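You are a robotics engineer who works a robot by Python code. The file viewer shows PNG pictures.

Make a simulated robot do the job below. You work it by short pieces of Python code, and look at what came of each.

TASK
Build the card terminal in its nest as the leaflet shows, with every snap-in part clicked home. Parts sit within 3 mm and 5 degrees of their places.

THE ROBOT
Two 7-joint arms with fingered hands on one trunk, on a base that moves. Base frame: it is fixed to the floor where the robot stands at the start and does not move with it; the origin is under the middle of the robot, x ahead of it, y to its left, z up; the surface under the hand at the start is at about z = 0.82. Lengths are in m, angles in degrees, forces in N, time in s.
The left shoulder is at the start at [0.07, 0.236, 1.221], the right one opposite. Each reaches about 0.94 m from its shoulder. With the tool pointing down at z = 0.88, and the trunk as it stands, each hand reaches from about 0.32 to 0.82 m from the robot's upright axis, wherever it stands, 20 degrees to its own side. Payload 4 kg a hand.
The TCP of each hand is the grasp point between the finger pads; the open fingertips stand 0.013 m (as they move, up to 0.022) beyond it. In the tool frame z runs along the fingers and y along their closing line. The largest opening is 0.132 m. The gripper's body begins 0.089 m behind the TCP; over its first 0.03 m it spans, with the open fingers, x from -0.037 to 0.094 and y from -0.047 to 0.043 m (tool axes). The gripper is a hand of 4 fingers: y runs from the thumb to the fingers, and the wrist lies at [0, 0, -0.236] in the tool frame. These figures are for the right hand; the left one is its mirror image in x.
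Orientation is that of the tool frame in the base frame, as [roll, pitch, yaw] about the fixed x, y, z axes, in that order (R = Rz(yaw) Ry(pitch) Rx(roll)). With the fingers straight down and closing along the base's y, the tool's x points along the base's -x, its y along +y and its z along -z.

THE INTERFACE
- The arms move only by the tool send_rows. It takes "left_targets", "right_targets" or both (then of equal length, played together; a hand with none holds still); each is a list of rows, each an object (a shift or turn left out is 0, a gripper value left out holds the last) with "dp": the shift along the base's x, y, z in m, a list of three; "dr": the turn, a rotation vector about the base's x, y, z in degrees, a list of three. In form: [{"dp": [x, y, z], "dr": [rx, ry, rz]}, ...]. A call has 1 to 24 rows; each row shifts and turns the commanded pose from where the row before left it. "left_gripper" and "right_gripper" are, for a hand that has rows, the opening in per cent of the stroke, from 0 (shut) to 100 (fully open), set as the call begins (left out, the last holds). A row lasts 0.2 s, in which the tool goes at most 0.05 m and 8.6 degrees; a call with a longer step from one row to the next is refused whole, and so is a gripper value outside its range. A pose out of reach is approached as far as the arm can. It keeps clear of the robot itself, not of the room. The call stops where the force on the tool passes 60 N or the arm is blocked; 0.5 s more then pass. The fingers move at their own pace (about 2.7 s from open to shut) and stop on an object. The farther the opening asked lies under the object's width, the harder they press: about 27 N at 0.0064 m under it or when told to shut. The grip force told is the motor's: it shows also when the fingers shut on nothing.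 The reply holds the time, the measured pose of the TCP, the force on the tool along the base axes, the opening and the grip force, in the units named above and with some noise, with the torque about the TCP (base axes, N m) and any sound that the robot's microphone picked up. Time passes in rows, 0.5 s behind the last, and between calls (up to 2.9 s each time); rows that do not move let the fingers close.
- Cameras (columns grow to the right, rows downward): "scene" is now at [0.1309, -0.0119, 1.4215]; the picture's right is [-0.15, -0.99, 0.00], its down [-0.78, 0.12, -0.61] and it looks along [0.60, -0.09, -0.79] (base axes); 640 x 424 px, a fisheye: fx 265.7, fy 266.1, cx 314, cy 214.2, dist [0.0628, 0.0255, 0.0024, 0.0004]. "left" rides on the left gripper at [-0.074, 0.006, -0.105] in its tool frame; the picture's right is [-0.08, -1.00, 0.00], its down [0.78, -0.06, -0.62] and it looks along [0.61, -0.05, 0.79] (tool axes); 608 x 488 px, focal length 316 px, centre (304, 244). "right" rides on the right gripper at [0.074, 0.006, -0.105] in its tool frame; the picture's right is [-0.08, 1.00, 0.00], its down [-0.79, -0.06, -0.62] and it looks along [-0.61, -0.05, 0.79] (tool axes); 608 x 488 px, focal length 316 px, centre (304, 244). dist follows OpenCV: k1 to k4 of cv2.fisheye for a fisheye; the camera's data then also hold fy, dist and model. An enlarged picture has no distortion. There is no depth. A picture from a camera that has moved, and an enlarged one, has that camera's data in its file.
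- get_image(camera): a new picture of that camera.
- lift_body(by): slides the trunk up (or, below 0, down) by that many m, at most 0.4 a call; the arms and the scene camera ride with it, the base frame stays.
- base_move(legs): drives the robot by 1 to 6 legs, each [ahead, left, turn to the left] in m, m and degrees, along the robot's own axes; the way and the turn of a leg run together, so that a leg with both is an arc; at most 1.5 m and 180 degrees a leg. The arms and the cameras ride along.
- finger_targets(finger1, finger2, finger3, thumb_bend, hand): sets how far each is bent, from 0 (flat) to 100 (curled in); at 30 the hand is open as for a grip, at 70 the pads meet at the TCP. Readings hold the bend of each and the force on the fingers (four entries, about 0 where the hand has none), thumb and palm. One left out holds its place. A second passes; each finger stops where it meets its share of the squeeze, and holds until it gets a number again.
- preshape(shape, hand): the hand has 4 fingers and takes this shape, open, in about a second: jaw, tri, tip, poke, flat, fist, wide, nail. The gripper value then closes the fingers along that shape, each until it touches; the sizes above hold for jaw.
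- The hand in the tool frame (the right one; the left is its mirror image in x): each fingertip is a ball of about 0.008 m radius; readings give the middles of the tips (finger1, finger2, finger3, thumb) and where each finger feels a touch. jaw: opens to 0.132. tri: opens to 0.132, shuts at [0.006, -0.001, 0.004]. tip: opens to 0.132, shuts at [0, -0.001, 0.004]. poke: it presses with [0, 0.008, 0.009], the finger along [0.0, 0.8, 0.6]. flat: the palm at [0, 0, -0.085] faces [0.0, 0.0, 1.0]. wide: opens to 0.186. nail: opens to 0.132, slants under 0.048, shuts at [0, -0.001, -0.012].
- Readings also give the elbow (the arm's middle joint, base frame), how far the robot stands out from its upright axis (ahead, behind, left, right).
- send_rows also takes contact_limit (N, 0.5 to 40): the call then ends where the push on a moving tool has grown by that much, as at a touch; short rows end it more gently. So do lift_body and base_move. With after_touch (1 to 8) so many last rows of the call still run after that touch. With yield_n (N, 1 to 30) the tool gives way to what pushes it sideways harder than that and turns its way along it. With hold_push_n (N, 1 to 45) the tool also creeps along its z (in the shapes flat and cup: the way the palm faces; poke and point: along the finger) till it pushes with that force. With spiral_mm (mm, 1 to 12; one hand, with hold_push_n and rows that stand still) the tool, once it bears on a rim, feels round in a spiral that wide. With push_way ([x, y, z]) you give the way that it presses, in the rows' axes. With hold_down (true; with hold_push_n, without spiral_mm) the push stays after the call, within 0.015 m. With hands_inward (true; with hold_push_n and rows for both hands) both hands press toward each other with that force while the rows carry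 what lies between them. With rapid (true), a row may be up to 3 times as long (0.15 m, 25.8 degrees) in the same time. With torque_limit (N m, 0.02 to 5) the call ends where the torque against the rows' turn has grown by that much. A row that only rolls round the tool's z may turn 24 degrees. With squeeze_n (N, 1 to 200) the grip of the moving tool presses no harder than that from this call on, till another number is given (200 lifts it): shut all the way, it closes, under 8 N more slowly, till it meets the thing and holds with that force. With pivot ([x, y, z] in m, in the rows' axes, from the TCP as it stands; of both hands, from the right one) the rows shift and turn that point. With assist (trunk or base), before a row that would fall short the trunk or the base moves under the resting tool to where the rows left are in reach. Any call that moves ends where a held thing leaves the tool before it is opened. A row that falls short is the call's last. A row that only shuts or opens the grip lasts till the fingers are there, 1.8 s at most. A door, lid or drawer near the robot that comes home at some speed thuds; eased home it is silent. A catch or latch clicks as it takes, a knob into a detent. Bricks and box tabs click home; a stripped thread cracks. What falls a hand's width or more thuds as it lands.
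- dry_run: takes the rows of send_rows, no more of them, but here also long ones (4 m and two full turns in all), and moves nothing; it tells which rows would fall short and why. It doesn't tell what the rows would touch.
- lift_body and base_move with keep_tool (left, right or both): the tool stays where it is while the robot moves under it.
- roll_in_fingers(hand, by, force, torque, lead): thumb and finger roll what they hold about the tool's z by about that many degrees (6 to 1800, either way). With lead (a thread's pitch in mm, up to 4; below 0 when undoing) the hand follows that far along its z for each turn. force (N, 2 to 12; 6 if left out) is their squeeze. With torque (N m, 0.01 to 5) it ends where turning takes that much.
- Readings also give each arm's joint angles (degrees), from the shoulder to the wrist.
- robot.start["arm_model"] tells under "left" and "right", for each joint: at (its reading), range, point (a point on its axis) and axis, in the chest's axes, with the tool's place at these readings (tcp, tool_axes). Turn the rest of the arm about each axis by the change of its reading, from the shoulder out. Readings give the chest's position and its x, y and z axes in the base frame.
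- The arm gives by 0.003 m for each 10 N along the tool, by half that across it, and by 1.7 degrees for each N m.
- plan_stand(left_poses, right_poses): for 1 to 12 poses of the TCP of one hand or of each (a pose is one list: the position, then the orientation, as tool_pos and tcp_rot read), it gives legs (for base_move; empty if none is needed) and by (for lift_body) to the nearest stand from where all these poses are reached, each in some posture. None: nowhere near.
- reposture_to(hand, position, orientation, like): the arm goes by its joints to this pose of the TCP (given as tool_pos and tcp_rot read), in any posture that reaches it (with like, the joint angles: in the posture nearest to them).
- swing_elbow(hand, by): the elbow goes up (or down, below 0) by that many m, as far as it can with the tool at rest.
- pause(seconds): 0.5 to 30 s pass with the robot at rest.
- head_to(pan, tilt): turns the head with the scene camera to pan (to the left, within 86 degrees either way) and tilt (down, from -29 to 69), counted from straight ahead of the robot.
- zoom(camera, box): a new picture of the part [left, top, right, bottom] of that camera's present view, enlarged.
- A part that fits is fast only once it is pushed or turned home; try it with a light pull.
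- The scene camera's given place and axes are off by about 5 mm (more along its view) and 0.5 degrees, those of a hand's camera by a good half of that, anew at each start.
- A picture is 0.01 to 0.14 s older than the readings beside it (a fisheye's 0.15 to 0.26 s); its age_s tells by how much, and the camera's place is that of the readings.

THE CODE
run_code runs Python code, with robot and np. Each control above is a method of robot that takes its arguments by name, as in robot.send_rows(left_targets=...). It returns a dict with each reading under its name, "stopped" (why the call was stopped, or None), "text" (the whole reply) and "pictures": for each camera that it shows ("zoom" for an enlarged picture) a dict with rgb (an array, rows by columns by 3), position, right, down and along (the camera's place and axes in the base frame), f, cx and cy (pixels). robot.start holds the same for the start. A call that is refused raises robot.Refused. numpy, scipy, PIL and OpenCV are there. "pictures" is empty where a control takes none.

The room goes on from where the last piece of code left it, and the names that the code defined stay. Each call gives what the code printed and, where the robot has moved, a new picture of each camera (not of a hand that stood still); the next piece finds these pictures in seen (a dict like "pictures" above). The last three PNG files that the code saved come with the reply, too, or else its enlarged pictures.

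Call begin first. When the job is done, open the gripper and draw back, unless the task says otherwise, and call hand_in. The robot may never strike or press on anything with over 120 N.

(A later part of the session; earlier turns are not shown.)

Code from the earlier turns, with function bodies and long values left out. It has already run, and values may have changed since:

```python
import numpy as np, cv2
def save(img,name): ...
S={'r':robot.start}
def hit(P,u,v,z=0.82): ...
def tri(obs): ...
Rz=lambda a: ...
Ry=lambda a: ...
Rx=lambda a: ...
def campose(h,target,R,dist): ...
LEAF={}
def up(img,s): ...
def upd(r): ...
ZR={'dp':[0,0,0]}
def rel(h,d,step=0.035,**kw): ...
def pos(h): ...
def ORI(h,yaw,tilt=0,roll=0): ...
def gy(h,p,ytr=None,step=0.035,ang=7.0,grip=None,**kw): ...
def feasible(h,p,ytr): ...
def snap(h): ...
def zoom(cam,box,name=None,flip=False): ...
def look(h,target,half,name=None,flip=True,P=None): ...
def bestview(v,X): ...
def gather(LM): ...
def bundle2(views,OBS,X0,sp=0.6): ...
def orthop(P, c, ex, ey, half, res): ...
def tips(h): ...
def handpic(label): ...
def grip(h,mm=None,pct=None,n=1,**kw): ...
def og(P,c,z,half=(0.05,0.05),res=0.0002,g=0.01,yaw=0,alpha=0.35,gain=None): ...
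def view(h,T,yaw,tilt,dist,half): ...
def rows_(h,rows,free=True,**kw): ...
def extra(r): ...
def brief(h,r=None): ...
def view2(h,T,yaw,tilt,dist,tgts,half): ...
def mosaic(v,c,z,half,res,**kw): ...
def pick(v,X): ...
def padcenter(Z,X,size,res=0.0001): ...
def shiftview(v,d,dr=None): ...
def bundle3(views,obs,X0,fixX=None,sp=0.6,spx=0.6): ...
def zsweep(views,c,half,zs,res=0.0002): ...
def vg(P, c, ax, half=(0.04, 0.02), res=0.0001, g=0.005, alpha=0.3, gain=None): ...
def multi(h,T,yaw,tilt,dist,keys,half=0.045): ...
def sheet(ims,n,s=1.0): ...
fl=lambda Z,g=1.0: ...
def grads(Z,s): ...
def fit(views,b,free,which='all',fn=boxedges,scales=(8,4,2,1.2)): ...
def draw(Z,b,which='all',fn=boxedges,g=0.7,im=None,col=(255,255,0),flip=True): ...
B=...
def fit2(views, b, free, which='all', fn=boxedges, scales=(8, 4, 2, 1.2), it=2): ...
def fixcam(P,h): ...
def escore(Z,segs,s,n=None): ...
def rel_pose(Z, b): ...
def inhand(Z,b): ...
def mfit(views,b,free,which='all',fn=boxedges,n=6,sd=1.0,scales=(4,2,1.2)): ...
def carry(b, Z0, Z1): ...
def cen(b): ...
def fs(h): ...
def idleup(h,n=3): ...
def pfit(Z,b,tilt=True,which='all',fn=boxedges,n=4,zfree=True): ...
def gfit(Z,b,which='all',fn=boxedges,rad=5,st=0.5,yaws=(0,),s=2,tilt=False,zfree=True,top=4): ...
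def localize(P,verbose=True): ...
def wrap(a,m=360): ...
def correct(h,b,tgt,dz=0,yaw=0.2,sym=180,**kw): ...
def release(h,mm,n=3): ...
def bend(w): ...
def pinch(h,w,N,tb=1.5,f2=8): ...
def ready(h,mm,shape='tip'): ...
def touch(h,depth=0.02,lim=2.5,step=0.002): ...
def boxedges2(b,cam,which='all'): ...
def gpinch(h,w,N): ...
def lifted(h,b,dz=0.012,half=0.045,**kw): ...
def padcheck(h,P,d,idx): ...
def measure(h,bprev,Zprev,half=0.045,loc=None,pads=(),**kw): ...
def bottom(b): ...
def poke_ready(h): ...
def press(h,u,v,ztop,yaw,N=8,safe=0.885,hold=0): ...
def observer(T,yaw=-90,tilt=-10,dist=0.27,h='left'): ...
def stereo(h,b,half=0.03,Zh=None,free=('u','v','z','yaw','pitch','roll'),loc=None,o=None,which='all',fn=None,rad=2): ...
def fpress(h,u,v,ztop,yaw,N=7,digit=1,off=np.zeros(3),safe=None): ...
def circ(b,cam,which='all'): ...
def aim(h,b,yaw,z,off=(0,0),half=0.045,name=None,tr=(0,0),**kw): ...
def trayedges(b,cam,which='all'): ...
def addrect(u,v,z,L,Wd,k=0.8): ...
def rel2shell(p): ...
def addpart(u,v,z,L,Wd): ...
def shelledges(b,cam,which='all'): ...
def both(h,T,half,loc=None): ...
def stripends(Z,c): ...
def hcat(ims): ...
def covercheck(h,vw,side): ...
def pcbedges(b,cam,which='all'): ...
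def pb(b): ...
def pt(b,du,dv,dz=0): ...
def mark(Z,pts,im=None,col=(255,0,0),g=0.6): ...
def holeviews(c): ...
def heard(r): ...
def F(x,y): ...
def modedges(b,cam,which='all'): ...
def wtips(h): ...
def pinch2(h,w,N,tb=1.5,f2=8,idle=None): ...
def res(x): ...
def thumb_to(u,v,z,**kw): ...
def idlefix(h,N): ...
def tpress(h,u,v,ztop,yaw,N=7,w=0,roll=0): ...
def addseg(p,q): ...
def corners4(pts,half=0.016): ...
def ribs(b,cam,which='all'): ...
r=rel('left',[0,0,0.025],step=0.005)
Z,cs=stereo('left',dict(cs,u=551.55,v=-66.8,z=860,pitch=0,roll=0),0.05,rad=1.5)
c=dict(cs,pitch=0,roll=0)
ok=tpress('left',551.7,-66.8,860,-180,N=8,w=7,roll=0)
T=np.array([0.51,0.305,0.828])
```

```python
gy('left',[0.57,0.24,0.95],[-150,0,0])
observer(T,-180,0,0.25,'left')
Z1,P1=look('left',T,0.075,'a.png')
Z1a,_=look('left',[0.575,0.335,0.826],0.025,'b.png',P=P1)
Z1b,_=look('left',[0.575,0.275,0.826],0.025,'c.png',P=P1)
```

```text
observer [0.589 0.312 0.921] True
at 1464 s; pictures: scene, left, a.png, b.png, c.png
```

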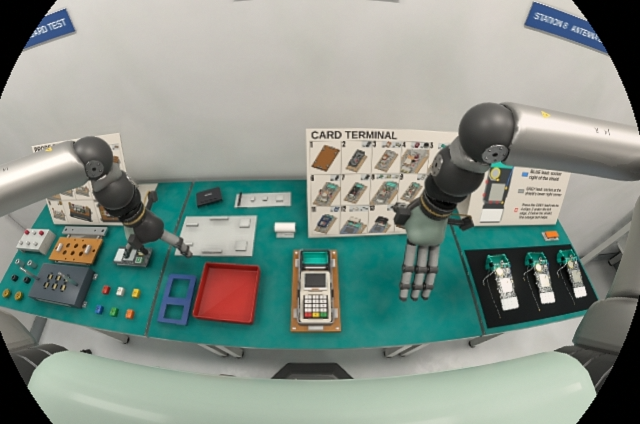

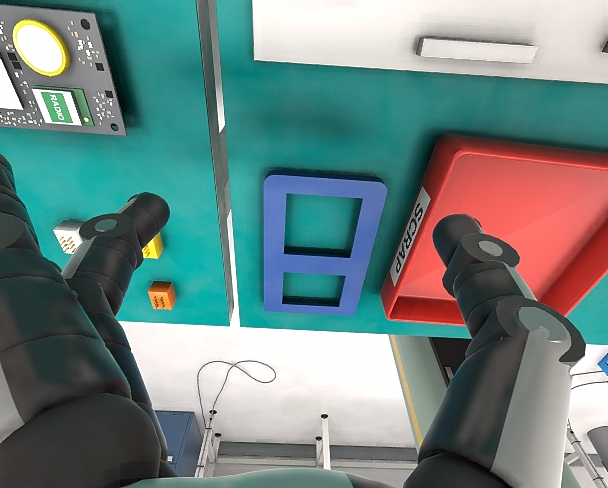

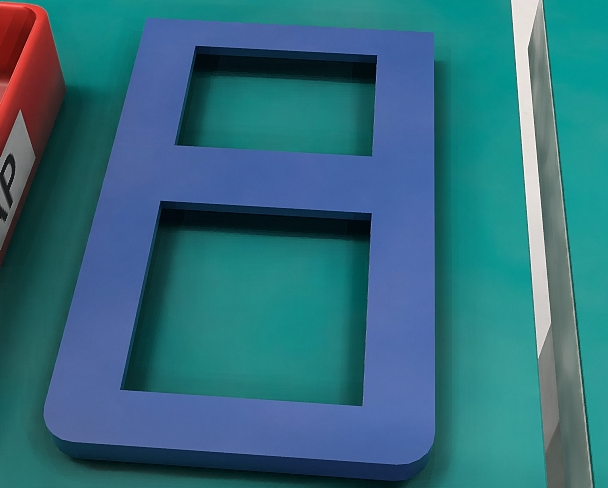

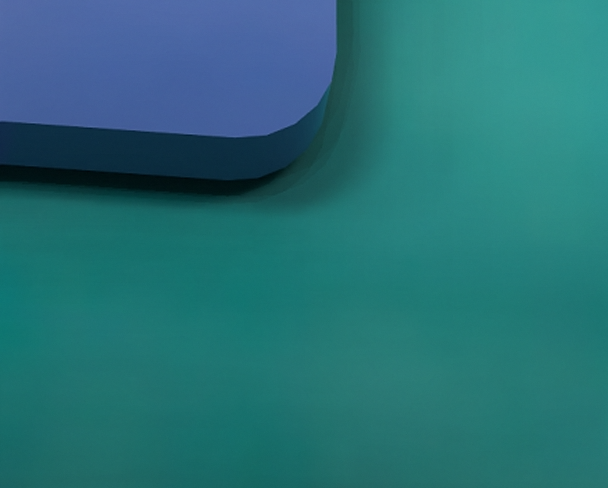

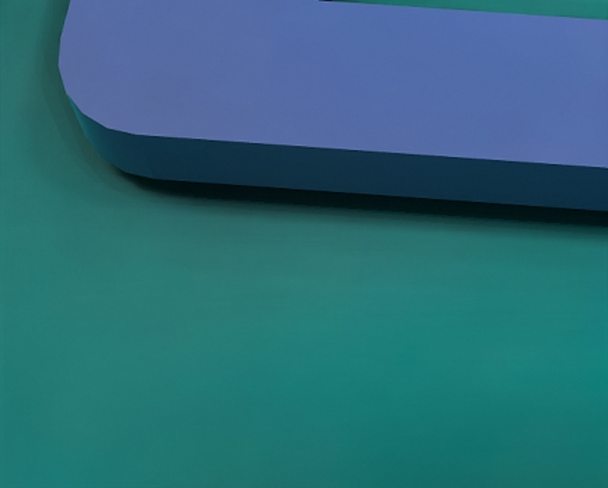

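```python
T=np.array([0.51,0.295,0.828])
for yaw,tilt,dist in [(-120,0,0.25),(-120,-15,0.25),(-110,-20,0.25),(-130,-20,0.25),(-130,-30,0.25),(-150,-30,0.25),(-180,-30,0.25),(-180,20,0.25)]:
    p=campose('left',T,ORI('left',yaw,tilt),dist); print(yaw,tilt,p.round(3),feasible('left',p,[yaw,tilt])[0])
print(S['r']['left_joint angles'])
save(P1['rgb'][::-1,::-1],'a.png')
```

```text
-120 0 [0.544 0.366 0.921] True
-120 -15 [0.554 0.385 0.897] True
-110 -20 [0.54  0.396 0.888] True
-130 -20 [0.573 0.38  0.888] True
-130 -30 [0.579 0.387 0.869] True
-150 -30 [0.606 0.358 0.869] True
-180 -30 [0.624 0.302 0.869] True
-180 20 [0.552 0.302 0.942] True
[117.8, 67.3, -130.0, 119.2, -72.5, 2.0, -131.7]
at 1464 s; pictures: scene, a.png
```

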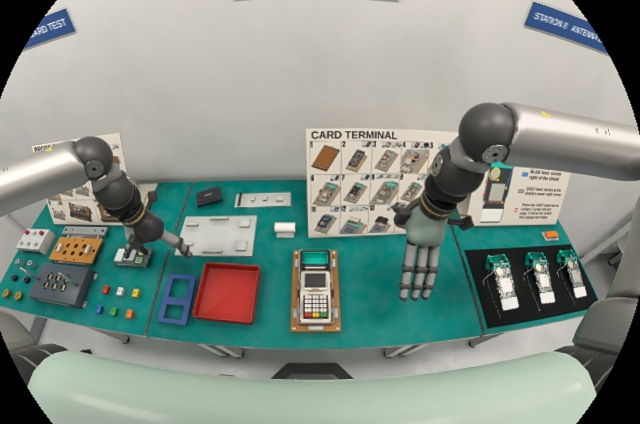

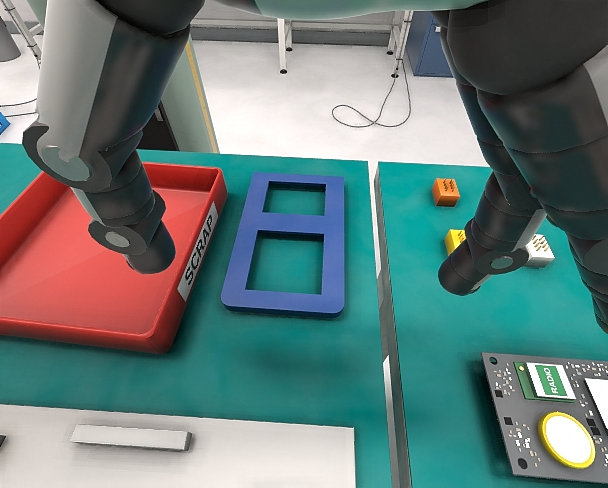

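```python
observer(T,-120,-15,0.26,'left')
Z2,P2=look('left',T,0.075,'a.png')
Z2a,_=look('left',[0.54,0.32,0.824],0.035,'b.png',P=P2)
Z2b,_=look('left',[0.47,0.32,0.824],0.035,'c.png',P=P2)
```

```text
observer [0.558 0.392 0.903] True
at 1466 s; pictures: scene, left, a.png, b.png, c.png
```

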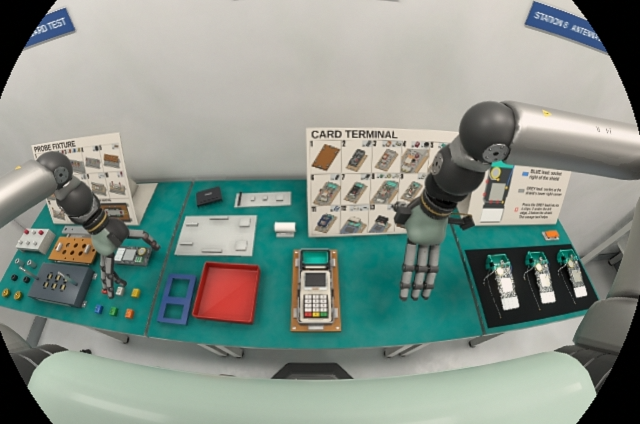

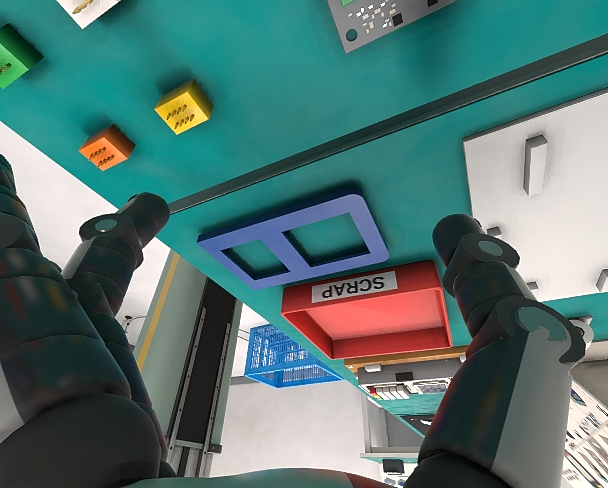

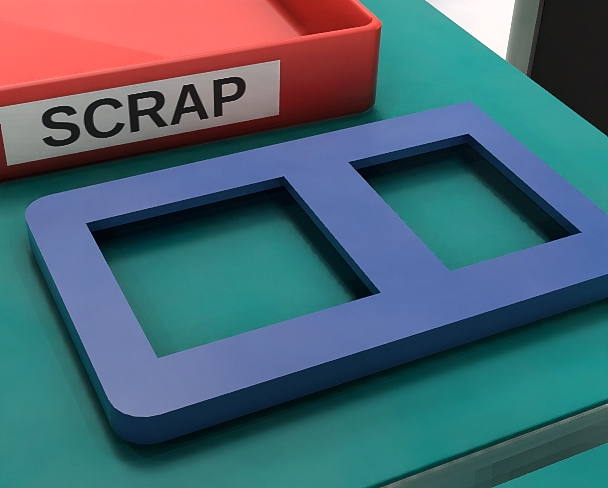

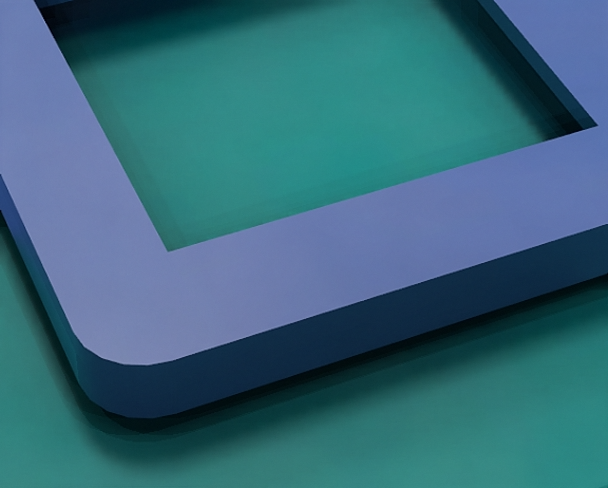

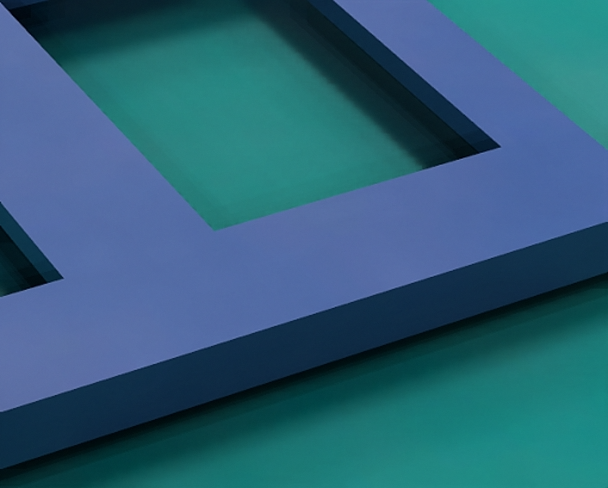

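```python
pairs={'kFL':((362,405),(159,357)),'kFR':((121,390),(87,223)),'kNR':((161,201),(284,177)),'kNL':((372,213),(380,293)),
'dFR':((175,145),(348,163)),'dFL':((373,156),(451,270)),'dNR':((196,46),(468,134)),'dNL':((377,55),(583,232)),'cNR':((148,18),(471,100))}
Q={}
for k,(a,b) in pairs.items():
    t=tri([(Z1,*F(*a)),(Z2,*F(*b))]); Q[k]=t; print(k,t)
```

```text
kFL (array([0.5559, 0.3221, 0.8304]), [[-0.2, -1.5], [-1.1, 1.1]])
kFR (array([0.5563, 0.2691, 0.8301]), [[-0.1, -1.0], [-0.6, 0.6]])
kNR (array([0.5022, 0.2688, 0.83  ]), [[-0.1, -1.9], [-1.2, 1.4]])
kNL (array([0.5023, 0.3221, 0.8306]), [[-0.1, -2.3], [-1.6, 1.9]])
dFR (array([0.4831, 0.2693, 0.8302]), [[-0.1, -2.4], [-1.5, 1.8]])
dFL (array([0.4829, 0.3215, 0.8307]), [[-0.0, -1.5], [-1.1, 1.3]])
dNR (array([0.4443, 0.2691, 0.8304]), [[-0.0, -2.2], [-1.3, 1.7]])
dNL (array([0.4435, 0.3211, 0.8304]), [[0.0, -1.7], [-1.2, 1.5]])
cNR (array([0.4332, 0.2532, 0.8306]), [[-0.0, -1.3], [-0.8, 1.0]])
at 1466 s; pictures: none, as the robot has not moved
```

```python
cv=dict(u=501.5,v=295.4,z=830.3,yaw=180.0,L=136.6,W=84,H=7,trim=0.1,rects=[(-27.7,0,54,53.1,0),(38,0,39.2,52.1,0)])
def covm(b,cam,which='all'):
    R=Rz(b['yaw'])@Ry(b.get('pitch',0))@Rx(b.get('roll',0)); c=np.array([b['u'],b['v'],b['z']]); out=[]
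    X=lambda x,y,z=0:(c+R@[x,y,z])/1000
    L,W,H=b['L'],b['W'],b['H']; cl=R.T@(np.array(cam)*1000-c)
    for s in (-1,1):
        for a,e in ((-L/2+10,-22),(22,L/2-3)):
            out.append((X(a,s*W/2),X(e,s*W/2)))
            if s*cl[1]>W/2+15 and which=='all': out.append((X(a,s*W/2,-H),X(e,s*W/2,-H)))
        out.append((X(s*L/2,-W/2+10),X(s*L/2,W/2-10)))
        if s*cl[0]>L/2+15 and which=='all' and s<0: out.append((X(s*L/2,-W/2+10,-H),X(s*L/2,W/2-10,-H)))
    for du,l,w in ((b['k0'],b['kL'],b['kW']),(b['d0'],b['dL'],b['dW'])):
        for s in (-1,1):
            out.append((X(du-.42*l,s*w/2),X(du+.42*l,s*w/2))); out.append((X(du+s*l/2,-.42*w),X(du+s*l/2,.42*w)))
    return out
cv.update(k0=-27.7,kL=54,kW=53.1,d0=38,dL=39.2,dW=52.1)
cv=fit([Z1,Z2],cv,['u','v','z','yaw'],'top',covm,scales=(4,2))
for fr in (['u','L','k0','d0','kL','dL'],['v','W','kW','dW','z','yaw'],['H']):
    cv=fit([Z1,Z2],cv,fr,'all' if fr==['H'] else 'top',covm,scales=(3,1.8))
print({k:(round(float(v),2) if np.isscalar(v) else v) for k,v in cv.items()})
save(np.hstack([draw(Z,cv,'all',covm) for Z in (Z1,Z2)]),'a.png')
print('bin rim', hit(P1,*F(225,175),0.849),hit(P1,*F(160,335),0.849), hit(Z1,*F(45,8),0.849), hit(Z2,*F(378,20),0.849))
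print('bench edge',hit(P1,*F(369,165),0.82),hit(P1,*F(385,400),0.82),hit(P1,*F(300,158),0.82))
gy('left',[0.55,0.31,0.93],[-170,0,0])
upd(robot.preshape(shape='jaw',hand='left')); grip('left',92,n=4); fs('left')
print(feasible('left',[0.501,0.2955,0.834],[-180,0,0]))
Pj=snap('left'); save(up(Pj['rgb'][::-1,::-1],1.6),'b.png')
```

```text
{'u': 501.07, 'v': 295.19, 'z': 830.19, 'yaw': 180.28, 'L': 136.83, 'W': 84.71, 'H': 7.5, 'trim': 0.1, 'rects': [(-27.7, 0, 54, 53.1, 0), (38, 0, 39.2, 52.1, 0)], 'k0': -28.31, 'kL': 54.12, 'kW': 53.11, 'd0': 37.55, 'dL': 39.08, 'dW': 52.1, 'score': 26.23}
bin rim [0.4608 0.2367 0.849 ] [0.5997 0.2316 0.849 ] [0.4526 0.2309 0.849 ] [0.4534 0.2284 0.849 ]
bench edge [0.4005 0.3641 0.82  ] [0.6172 0.3634 0.82  ] [0.3951 0.2939 0.82  ]
   fingers [[-22.8, 53.3, 4.7], [-0.6, 53.6, 5.1], [22.6, 54.5, 4.6], [0.2, -56.0, 3.4]] [42.0, 42.0, 42.0, 42.0] [0.0, 0.0, 0.1, 0.0, 0.0, 0.0] 0.0918
(True, 'every row is in reach')
at 1472 s; pictures: scene, left, a.png, b.png
```

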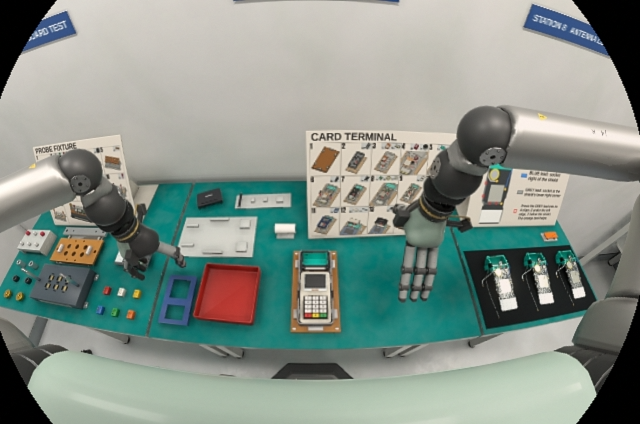

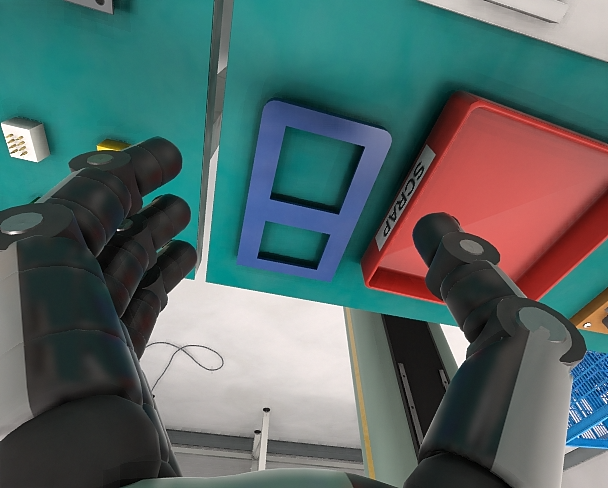

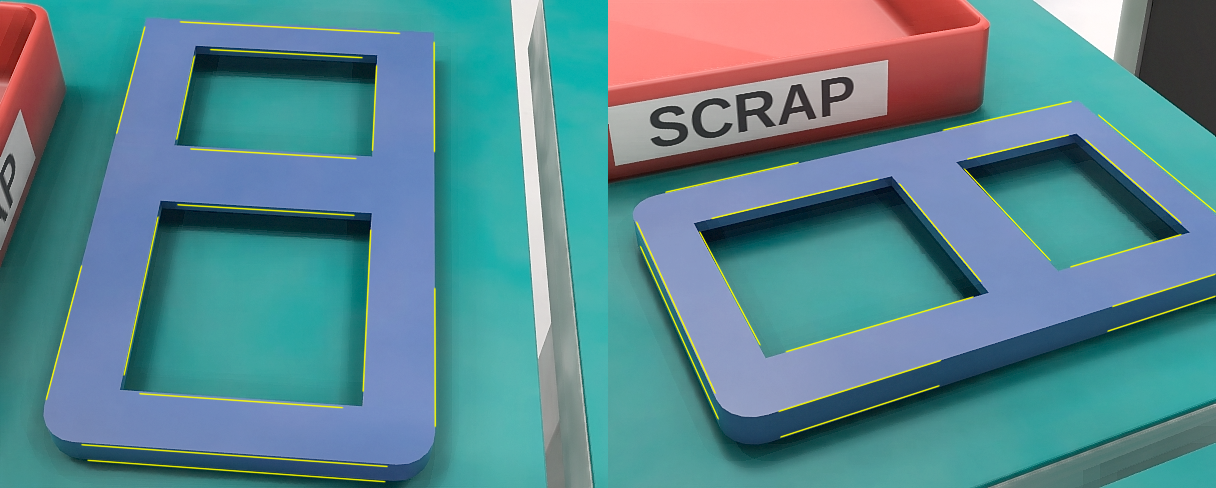

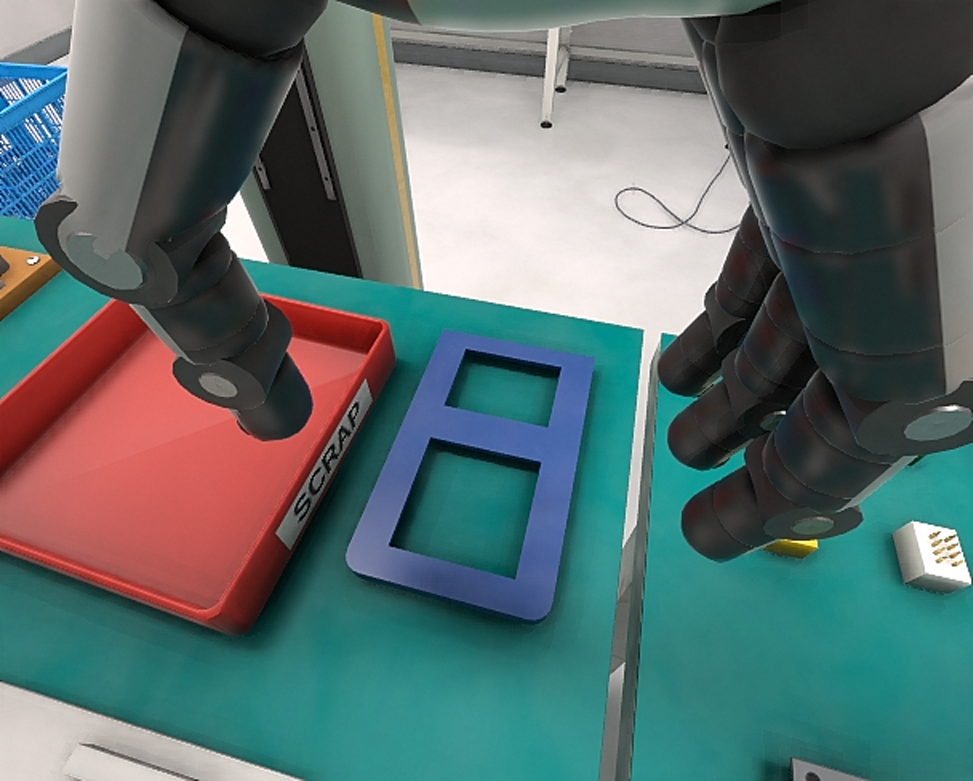

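```python
B['cover']=cv
def toolhit(P,x,y,xt):
    Rt=P['Rt']; 
    dvec=P['along']+P['right']*(x-P['cx'])/P['f']+P['down']*(y-P['cy'])/P['f']
    o=Rt.T@(P['position']-pos('left')); dd=Rt.T@dvec
    t=(xt-o[0])/dd[0]; return ((o+t*dd)*1000).round(1)
for nm,(x,y),xt in [('thumb ball',(437,236),0),('th disc1',(472,247),-0.010),('th disc2',(541,322),-0.012),('th disc1 outer',(498,250),-0.009),('f1 ball',(158,162),-0.023),('f1 disc1',(100,159),-0.033),('f1 disc2',(22,223),-0.034)]:
    print(nm,toolhit(Pj,x,y,xt))
for nm,xy in [('yellow',(184,105)),('orange',(106,147)),('pcb',(347,50))]: print(nm,hit(P2,*xy,0.83))
save(P2['rgb'],'a.png')
```

```text
thumb ball [  0.  -55.6   3.1]
th disc1 [-10.  -57.9 -16.7]
th disc2 [-12.  -61.1 -50.4]
th disc1 outer [ -9.  -68.1 -16. ]
f1 ball [-23.   54.3   3.9]
f1 disc1 [-33.   60.3 -18.5]
f1 disc2 [-34.   58.2 -51.8]
yellow [0.5059 0.4306 0.83  ]
orange [0.4462 0.43   0.83  ]
pcb [0.5897 0.4201 0.83  ]
at 1472 s; pictures: a.png
```

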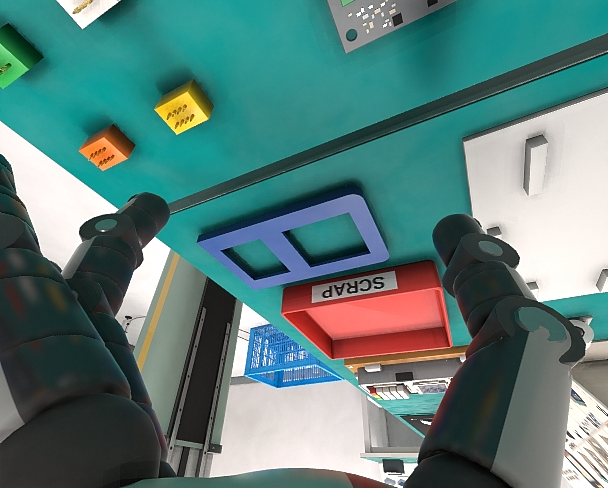

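```python
grip('left',30,n=6); fs('left')
print(feasible('left',[0.514,0.3298,0.836],[-180,0,-1.5]),feasible('left',[0.514,0.345,0.836],[-180,0,-1.5]))
gy('left',[0.514,0.3295,0.86],[-180,0,-1.5],step=0.015); brief('left')
Z,P=look('left',cen(cv),0.075)
c=fit([Z],cv,['u','v','yaw'],'top',covm,scales=(4,2)); print(pb(c),inhand(Z,c)); print(wtips('left'))
save(draw(Z,c,'top',covm),'a.png')
```

```text
fingers [[-23.0, 22.2, 5.0], [0.5, 23.1, 4.8], [22.7, 23.2, 5.2], [0.7, -25.9, 4.2]] [61.0, 61.0, 61.0, 61.0] [0.0, 0.0, 0.0, 0.0, 0.0, 0.0] 0.03
(True, 'every row is in reach') (True, 'every row is in reach')
left t 1476.2 p [513.4 330.  859.3] ep [513.8 329.6 859.8] yt [-180.     0.    -1.6] F [-0.2 -0.3 -0.6] T [0.03 0.   0.03] w 0.03 gf 0.1 
{'u': 501.32, 'v': 294.51, 'z': 830.19, 'yaw': 180.27, 'trim': 0.1, 'k0': -28.31, 'kL': 54.12, 'kW': 53.11, 'd0': 37.55, 'dL': 39.08, 'dW': 52.1, 'score': 24.54} [ 12.025  -36.2645  28.1594]
[[536.8 352.  855.4]
 [513.3 352.9 855.6]
 [491.1 353.  855.2]
 [513.1 303.9 854.9]]
at 1476 s; pictures: scene, left, a.png
```

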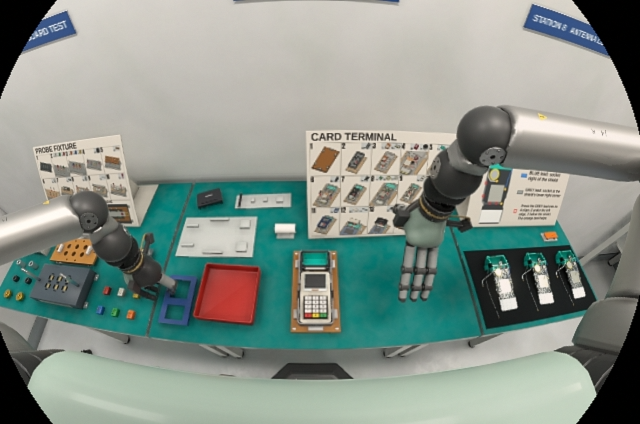

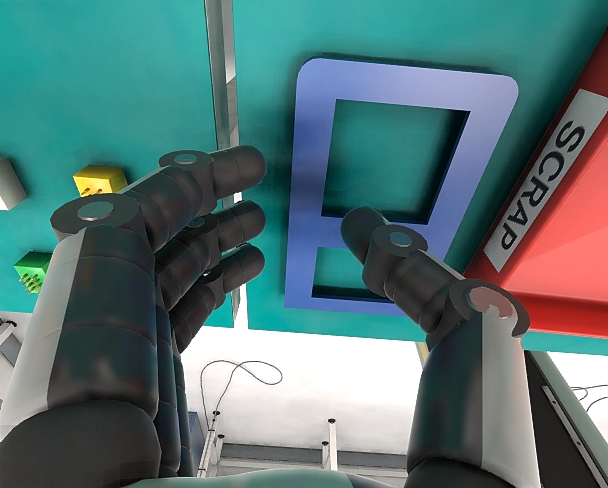

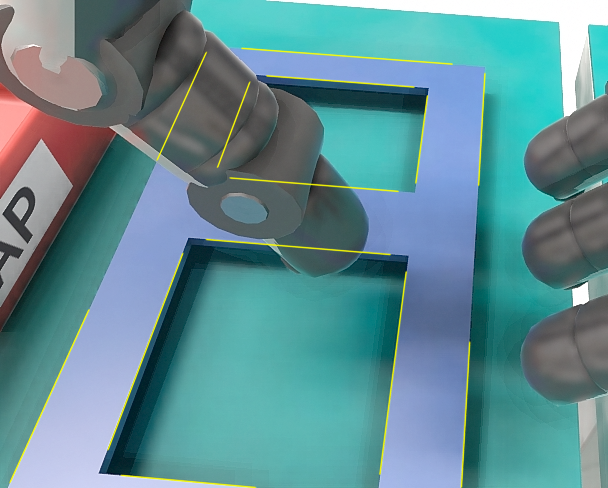

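```python
B['cover']=cv=c
gy('left',[0.516,0.3305,0.842],[-180,0,-1.0],step=0.005,contact_limit=3)
r=touch('left',0.014,3,0.001); print(heard(r)); fs('left'); print(wtips('left'))
Z,P=look('left',[0.516,0.33,0.828],0.045,'a.png')
```

```text
>> stopped in row 8 (left hand): TOUCH
left t 1479.9 p [516.4 332.3 835.5] ep [515.9 330.8 835.5] yt [-180.     0.2   -1. ] F [-0.4 -1.4  0.6] T [-0.05 -0.01 -0.01] w 0.03 gf 0.0 STOP
[]
   fingers [[-23.0, 22.2, 5.0], [0.5, 23.1, 4.8], [22.7, 23.2, 5.2], [0.7, -25.9, 4.2]] [61.0, 61.0, 61.0, 61.0] [0.1, 0.1, 0.0, 0.0, 0.3, 0.0] 0.03
[[538.9 353.1 831. ]
 [515.4 354.  831.1]
 [493.2 354.1 830.6]
 [515.2 305.  830.8]]
at 1480 s; pictures: scene, left, a.png
```

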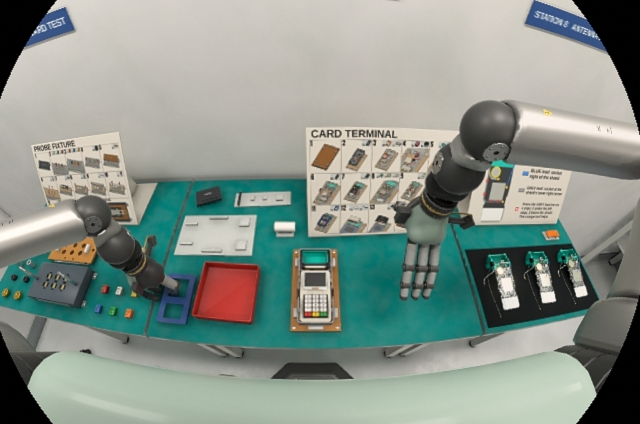

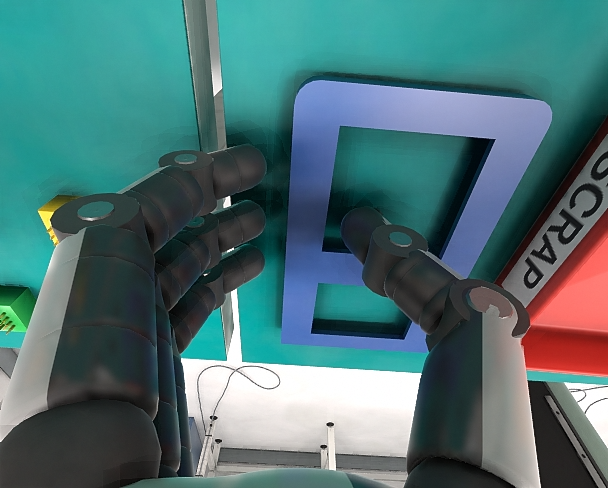

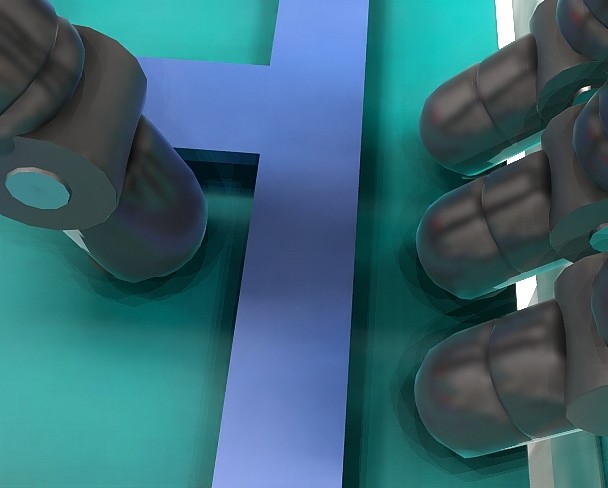

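```python
r=rows_('left',[{'dp':[0,0,-0.0005]}]+[ZR]*6,left_gripper=4/132*100,squeeze_n=5); brief('left'); fs('left'); print(heard(r))
if S['r']['left_gripper_force']<3.5:
    r=rows_('left',[ZR]*4); brief('left'); fs('left'); print(heard(r))
r=rel('left',[0,0.014,0],step=0.002,contact_limit=6); brief('left'); fs('left'); print(heard(r))
Z,P=look('left',[0.501,0.309,0.83],0.075)
c=gfit([Z],dict(cv,v=cv['v']+14),'top',covm) if False else fit([Z],dict(cv,v=cv['v']+14.5),['u','v','yaw'],'top',covm,scales=(10,6,4,2)); print(pb(c),inhand(Z,c)); print(wtips('left'))
save(draw(Z,c,'top',covm),'a.png')
```

```text
left t 1482.0 p [516.3 332.5 835.2] ep [515.9 330.8 835. ] yt [-180.     0.2   -1. ] F [ 0.4 -0.8  1.9] T [-0.02 -0.03 -0.02] w 0.0123 gf 5.0 
   fingers [[-22.7, 11.8, 5.1], [-0.2, 13.1, 5.0], [23.7, 12.6, 5.0], [0.0, -17.7, 4.0]] [67.0, 67.0, 67.0, 66.0] [2.0, 0.7, 1.9, 0.0, 6.6, 0.0] 0.0123
['left_touch: [[-0.0233, 0.006, 0.0048], [0.0001, 0.0055, 0.0056], [0.0227, 0.0061, 0.0053], [-0.0001, -0.0118, 0.0071]]']
left t 1484.0 p [515.5 345.4 835. ] ep [515.7 345.  835. ] yt [-179.9    0.1   -1.1] F [0.4 0.6 0.6] T [ 0.03 -0.    0.01] w 0.0117 gf 4.5 
   fingers [[-22.7, 11.8, 5.1], [-0.2, 13.1, 5.0], [23.7, 12.6, 5.0], [0.0, -17.7, 4.0]] [67.0, 67.0, 67.0, 66.0] [2.0, 0.7, 2.0, 0.0, 4.8, 0.1] 0.0117
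['left_touch: [[-0.0232, 0.0067, 0.0056], [-0.0001, 0.0063, 0.0055], [0.0231, 0.0072, 0.0052], [0.0002, -0.0089, 0.0049]]']
{'u': 500.27, 'v': 309.25, 'z': 830.19, 'yaw': 179.67, 'trim': 0.1, 'k0': -28.31, 'kL': 54.12, 'kW': 53.11, 'd0': 37.55, 'dL': 39.08, 'dW': 52.1, 'score': 24.08} [ 15.3723 -35.8132   4.3999]
[[538.4 356.9 830.2]
 [515.9 358.2 830.3]
 [492.  357.7 830.2]
 [515.8 327.4 830.7]]
at 1484 s; pictures: scene, left, a.png
```

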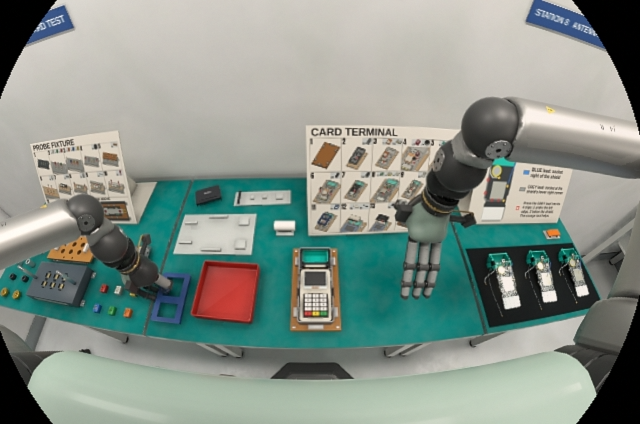

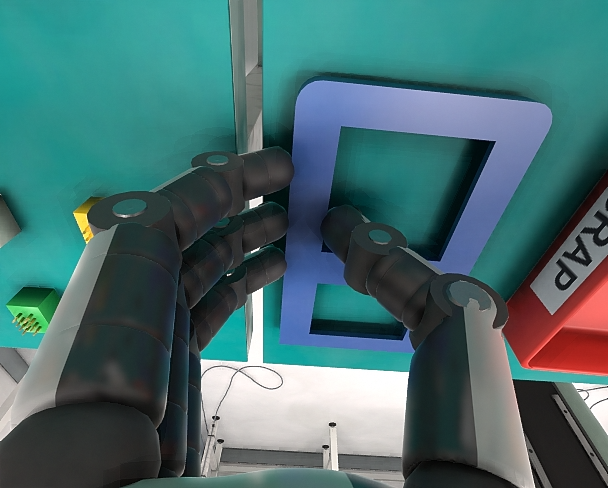

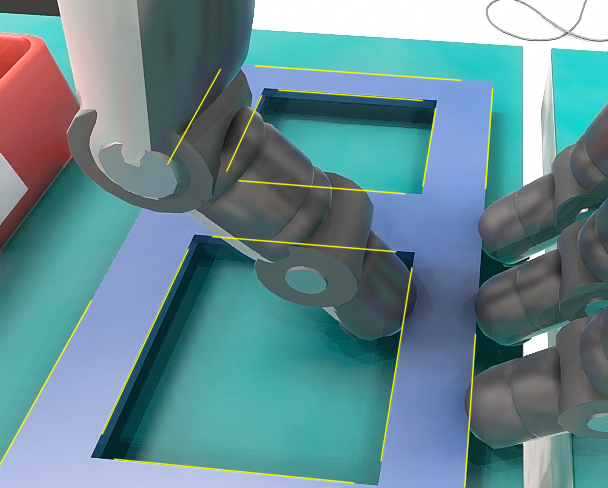

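```python
B['cover']=cv=c
grip('left',26,n=3); rel('left',[0,0,0.03],step=0.006)
grip('left',91,n=8); fs('left')
gy('left',[0.4995,0.3103,0.858],[-180.3,0,-1.0],step=0.01); brief('left')
Z,P=look('left',cen(cv),0.075)
c=fit([Z],cv,['u','v','yaw'],'top',covm,scales=(6,4,2)); print(pb(c),inhand(Z,c)); print(wtips('left'))
save(draw(Z,c,'top',covm),'a.png')
```

```text
fingers [[-22.8, 52.8, 5.8], [-0.1, 53.2, 4.8], [22.5, 52.8, 5.5], [0.4, -54.6, 4.5]] [42.0, 42.0, 43.0, 44.0] [0.0, 0.0, 0.0, 0.0, 0.1, 0.0] 0.0893
left t 1492.0 p [499.  309.7 855.9] ep [499.4 310.2 857.5] yt [-180.4    0.1   -1.2] F [ 0.  -0.1  0.1] T [0.02 0.   0.05] w 0.0893 gf 0.1 
{'u': 500.56, 'v': 309.89, 'z': 830.19, 'yaw': 179.99, 'trim': 0.1, 'k0': -28.31, 'kL': 54.12, 'kW': 53.11, 'd0': 37.55, 'dL': 39.08, 'dW': 52.1, 'score': 25.07} [-1.3803 -0.7604 26.1815]
[[522.6 362.9 852.9]
 [499.9 363.5 853.9]
 [477.3 363.2 853.1]
 [498.6 255.7 851.9]]
at 1492 s; pictures: scene, left, a.png
```

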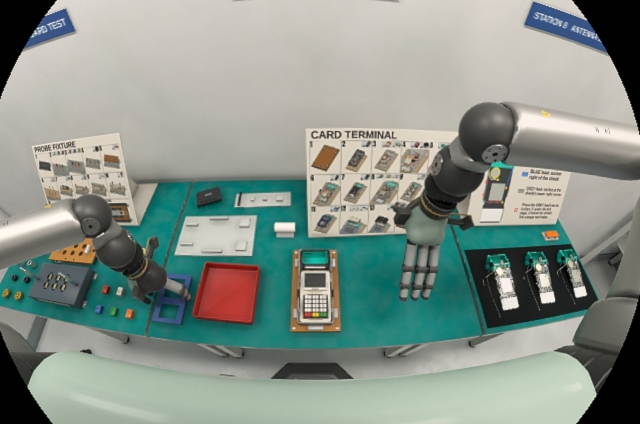

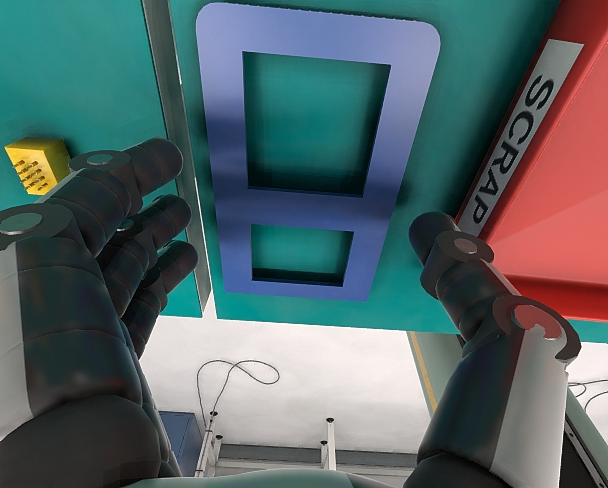

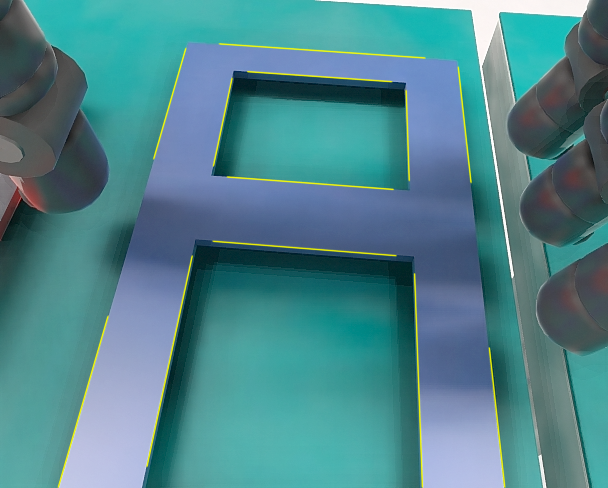

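```python
B['cover']=cv=c; Z0=Z
gy('left',[0.4995,0.3103,0.841],[-180.1,0,-0.5],step=0.005,contact_limit=3)
r=touch('left',0.012,3,0.001); print(heard(r)); print(wtips('left'))
r=rows_('left',[ZR]*3,hold_push_n=5); brief('left'); fs('left'); print(heard(r)); print(wtips('left'))
r=rows_('left',[ZR]*6,hold_push_n=5,left_gripper=72/132*100,squeeze_n=10); brief('left'); fs('left'); print(heard(r)); print(wtips('left'))
Z,P=look('left',cen(cv),0.075)
c=fit([Z],cv,['u','v','yaw'],'top',covm,scales=(6,4,2)); print(pb(c),inhand(Z,c))
save(draw(Z,c,'top',covm),'a.png')
```

```text
>> stopped in row 9 (left hand): TOUCH
left t 1495.8 p [500.3 312.  832.3] ep [499.4 310.5 832.3] yt [-180.3    0.     0. ] F [0.3 0.  0. ] T [ 0.01 -0.02  0.01] w 0.0902 gf 0.1 STOP
[]
[[522.5 363.1 826.5]
 [499.8 363.7 827.5]
 [477.2 363.4 826.8]
 [498.5 254.9 829.2]]
left t 1496.6 p [500.3 309.1 832.6] ep [499.4 310.5 832.6] yt [-180.4    0.     0. ] F [-1.1  1.   5.1] T [-0.1  0.   0. ] w 0.0902 gf 0.1 
   fingers [[-23.3, 54.3, 4.8], [-0.1, 53.7, 5.2], [22.5, 52.8, 5.5], [0.6, -55.6, 3.1]] [42.0, 42.0, 43.0, 43.0] [0.7, 1.0, 0.3, 0.1, 3.6, 0.1] 0.0902
['left_touch: [[-0.0225, 0.0532, 0.0128], [-0.0005, 0.0525, 0.0133], [0.0228, 0.0532, 0.0131], [0.0002, -0.0609, 0.0124]]']
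[[523.1 364.6 827.8]
 [499.9 364.2 827.4]
 [477.3 363.4 827.1]
 [498.4 254.9 829.5]]
left t 1498.0 p [500.4 309.3 832.7] ep [499.4 310.5 832.7] yt [-180.4    0.     0.1] F [-0.3  0.8  4.8] T [-0.06  0.04  0.03] w 0.0837 gf 0.1 
   fingers [[-22.7, 51.2, 4.8], [0.1, 51.2, 5.3], [22.3, 50.6, 4.5], [-0.5, -50.4, 2.6]] [44.0, 44.0, 44.0, 44.0] [1.0, 1.4, 1.0, 0.0, 3.1, 0.0] 0.0837
['left_touch: [[-0.0243, 0.0529, 0.0125], [-0.0007, 0.051, 0.0134], [0.0202, 0.0525, 0.0124], [0.0003, -0.0564, 0.0116]]']
[[522.5 361.5 827.8]
 [499.7 361.7 827.3]
 [477.5 361.2 828.1]
 [499.6 260.1 830.2]]
{'u': 500.2, 'v': 310.63, 'z': 830.19, 'yaw': 179.91, 'trim': 0.1, 'k0': -28.31, 'kL': 54.12, 'kW': 53.11, 'd0': 37.55, 'dL': 39.08, 'dW': 52.1, 'score': 26.55} [-0.2892  0.7262  2.3861]
at 1498 s; pictures: scene, left, a.png
```

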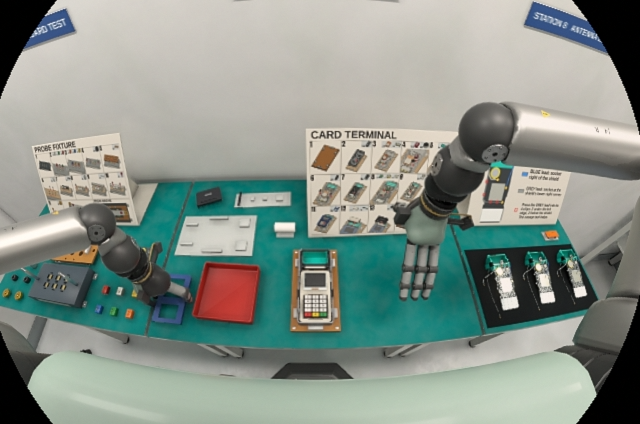

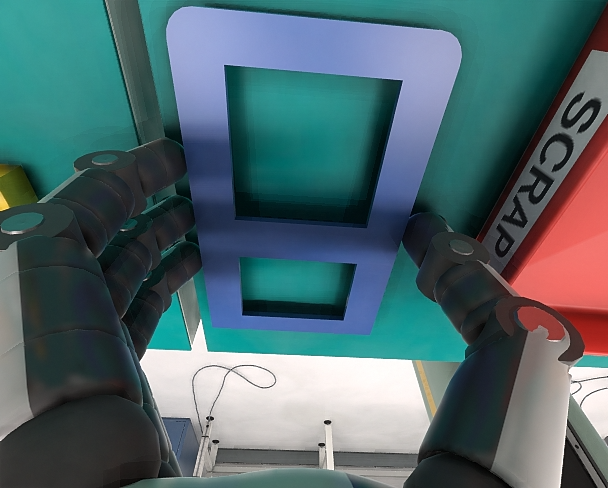

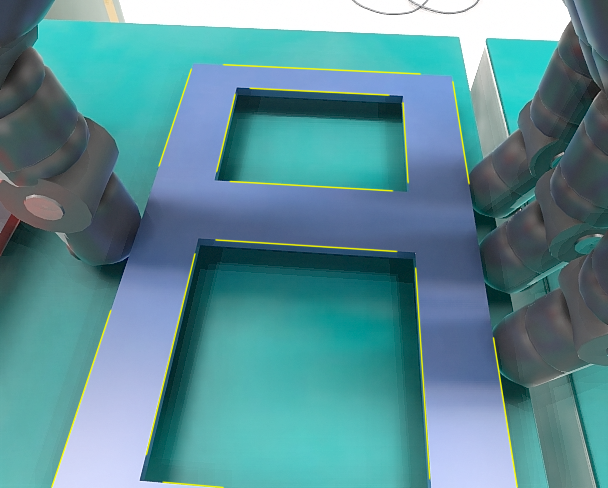

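```python
r=rows_('left',[ZR]*6,hold_push_n=5,left_gripper=72/132*100,squeeze_n=10); brief('left'); fs('left'); print(heard(r)); print(wtips('left'))
Z0,P=look('left',cen(cv),0.075); c0=fit([Z0],c,['u','v','yaw'],'top',covm,scales=(4,2)); print(pb(c0),inhand(Z0,c0))
r=rel('left',[0,0,0.006],step=0.002); brief('left'); fs('left'); print(heard(r))
for i in range(2):
    Z,P=look('left',cen(cv),0.075)
    c1=fit([Z],carry(c0,Z0,Z),['u','v','z','yaw','pitch','roll'],'top',covm,scales=(4,2)); print(pb(c1),inhand(Z,c1))
    if i==0: upd(robot.pause(seconds=4)); fs('left'); print(heard(S['r']))
save(draw(Z,c1,'top',covm),'a.png')
```

```text
left t 1499.4 p [501.1 311.4 833.7] ep [499.4 310.5 833.7] yt [-180.3    0.     0.2] F [1.1 4.2 5.7] T [-0.09  0.03  0.02] w 0.0818 gf 10.1 
   fingers [[-23.2, 49.9, 4.7], [0.0, 49.2, 5.5], [22.1, 50.1, 4.5], [0.2, -48.0, 3.4]] [44.0, 45.0, 45.0, 46.0] [3.8, 3.2, 4.0, 0.0, 9.5, 0.1] 0.0818
['left_touch: [[-0.0258, 0.0487, 0.0099], [-0.0019, 0.0484, 0.0088], [0.0219, 0.0484, 0.0104], [-0.0005, -0.0477, 0.0085]]']
[[522.9 360.2 828.8]
 [499.7 359.6 828. ]
 [477.6 360.7 829. ]
 [499.  262.5 830.5]]
{'u': 500.04, 'v': 311.82, 'z': 830.19, 'yaw': 180.07, 'trim': 0.1, 'k0': -28.31, 'kL': 54.12, 'kW': 53.11, 'd0': 37.55, 'dL': 39.08, 'dW': 52.1, 'score': 26.14} [-0.0448  1.3945  2.8946]
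left t 1500.5 p [500.9 309.2 836.3] ep [499.9 310.1 838.6] yt [-180.4    0.     0. ] F [-0.5  0.6 -0.4] T [ 0.03 -0.02  0.02] w 0.0804 gf 9.8 
   fingers [[-23.2, 49.9, 4.7], [-0.3, 49.5, 4.8], [24.1, 49.3, 5.4], [0.2, -48.0, 3.4]] [45.0, 45.0, 45.0, 46.0] [2.5, 2.4, 2.7, 0.0, 7.7, 0.0] 0.0804
['left_touch: [[-0.0239, 0.0431, 0.0049], [0.0003, 0.0433, 0.0051], [0.0228, 0.0427, 0.005], [-0.0005, -0.041, 0.003]]']
{'u': 500.52, 'v': 310.61, 'z': 834.57, 'yaw': 179.89, 'trim': 0.1, 'k0': -28.31, 'kL': 54.12, 'kW': 53.11, 'd0': 37.55, 'dL': 39.08, 'dW': 52.1, 'score': 26.46, 'pitch': -0.09, 'roll': -0.52} [-0.2583  1.0292  2.7618]
   fingers [[-23.2, 49.9, 4.7], [-0.3, 49.5, 4.8], [24.1, 49.3, 5.4], [0.2, -48.0, 3.4]] [45.0, 45.0, 45.0, 46.0] [2.5, 2.4, 2.6, 0.0, 7.7, 0.1] 0.0804
['left_touch: [[-0.0231, 0.0434, 0.005], [0.0007, 0.0427, 0.0043], [0.0224, 0.0431, 0.0049], [-0.0003, -0.0407, 0.0027]]']
{'u': 500.56, 'v': 310.68, 'z': 834.57, 'yaw': 179.89, 'trim': 0.1, 'k0': -28.31, 'kL': 54.12, 'kW': 53.11, 'd0': 37.55, 'dL': 39.08, 'dW': 52.1, 'score': 26.41, 'pitch': -0.08, 'roll': -0.52} [-0.2679  1.0333  2.7581]
at 1505 s; pictures: scene, left, a.png
```

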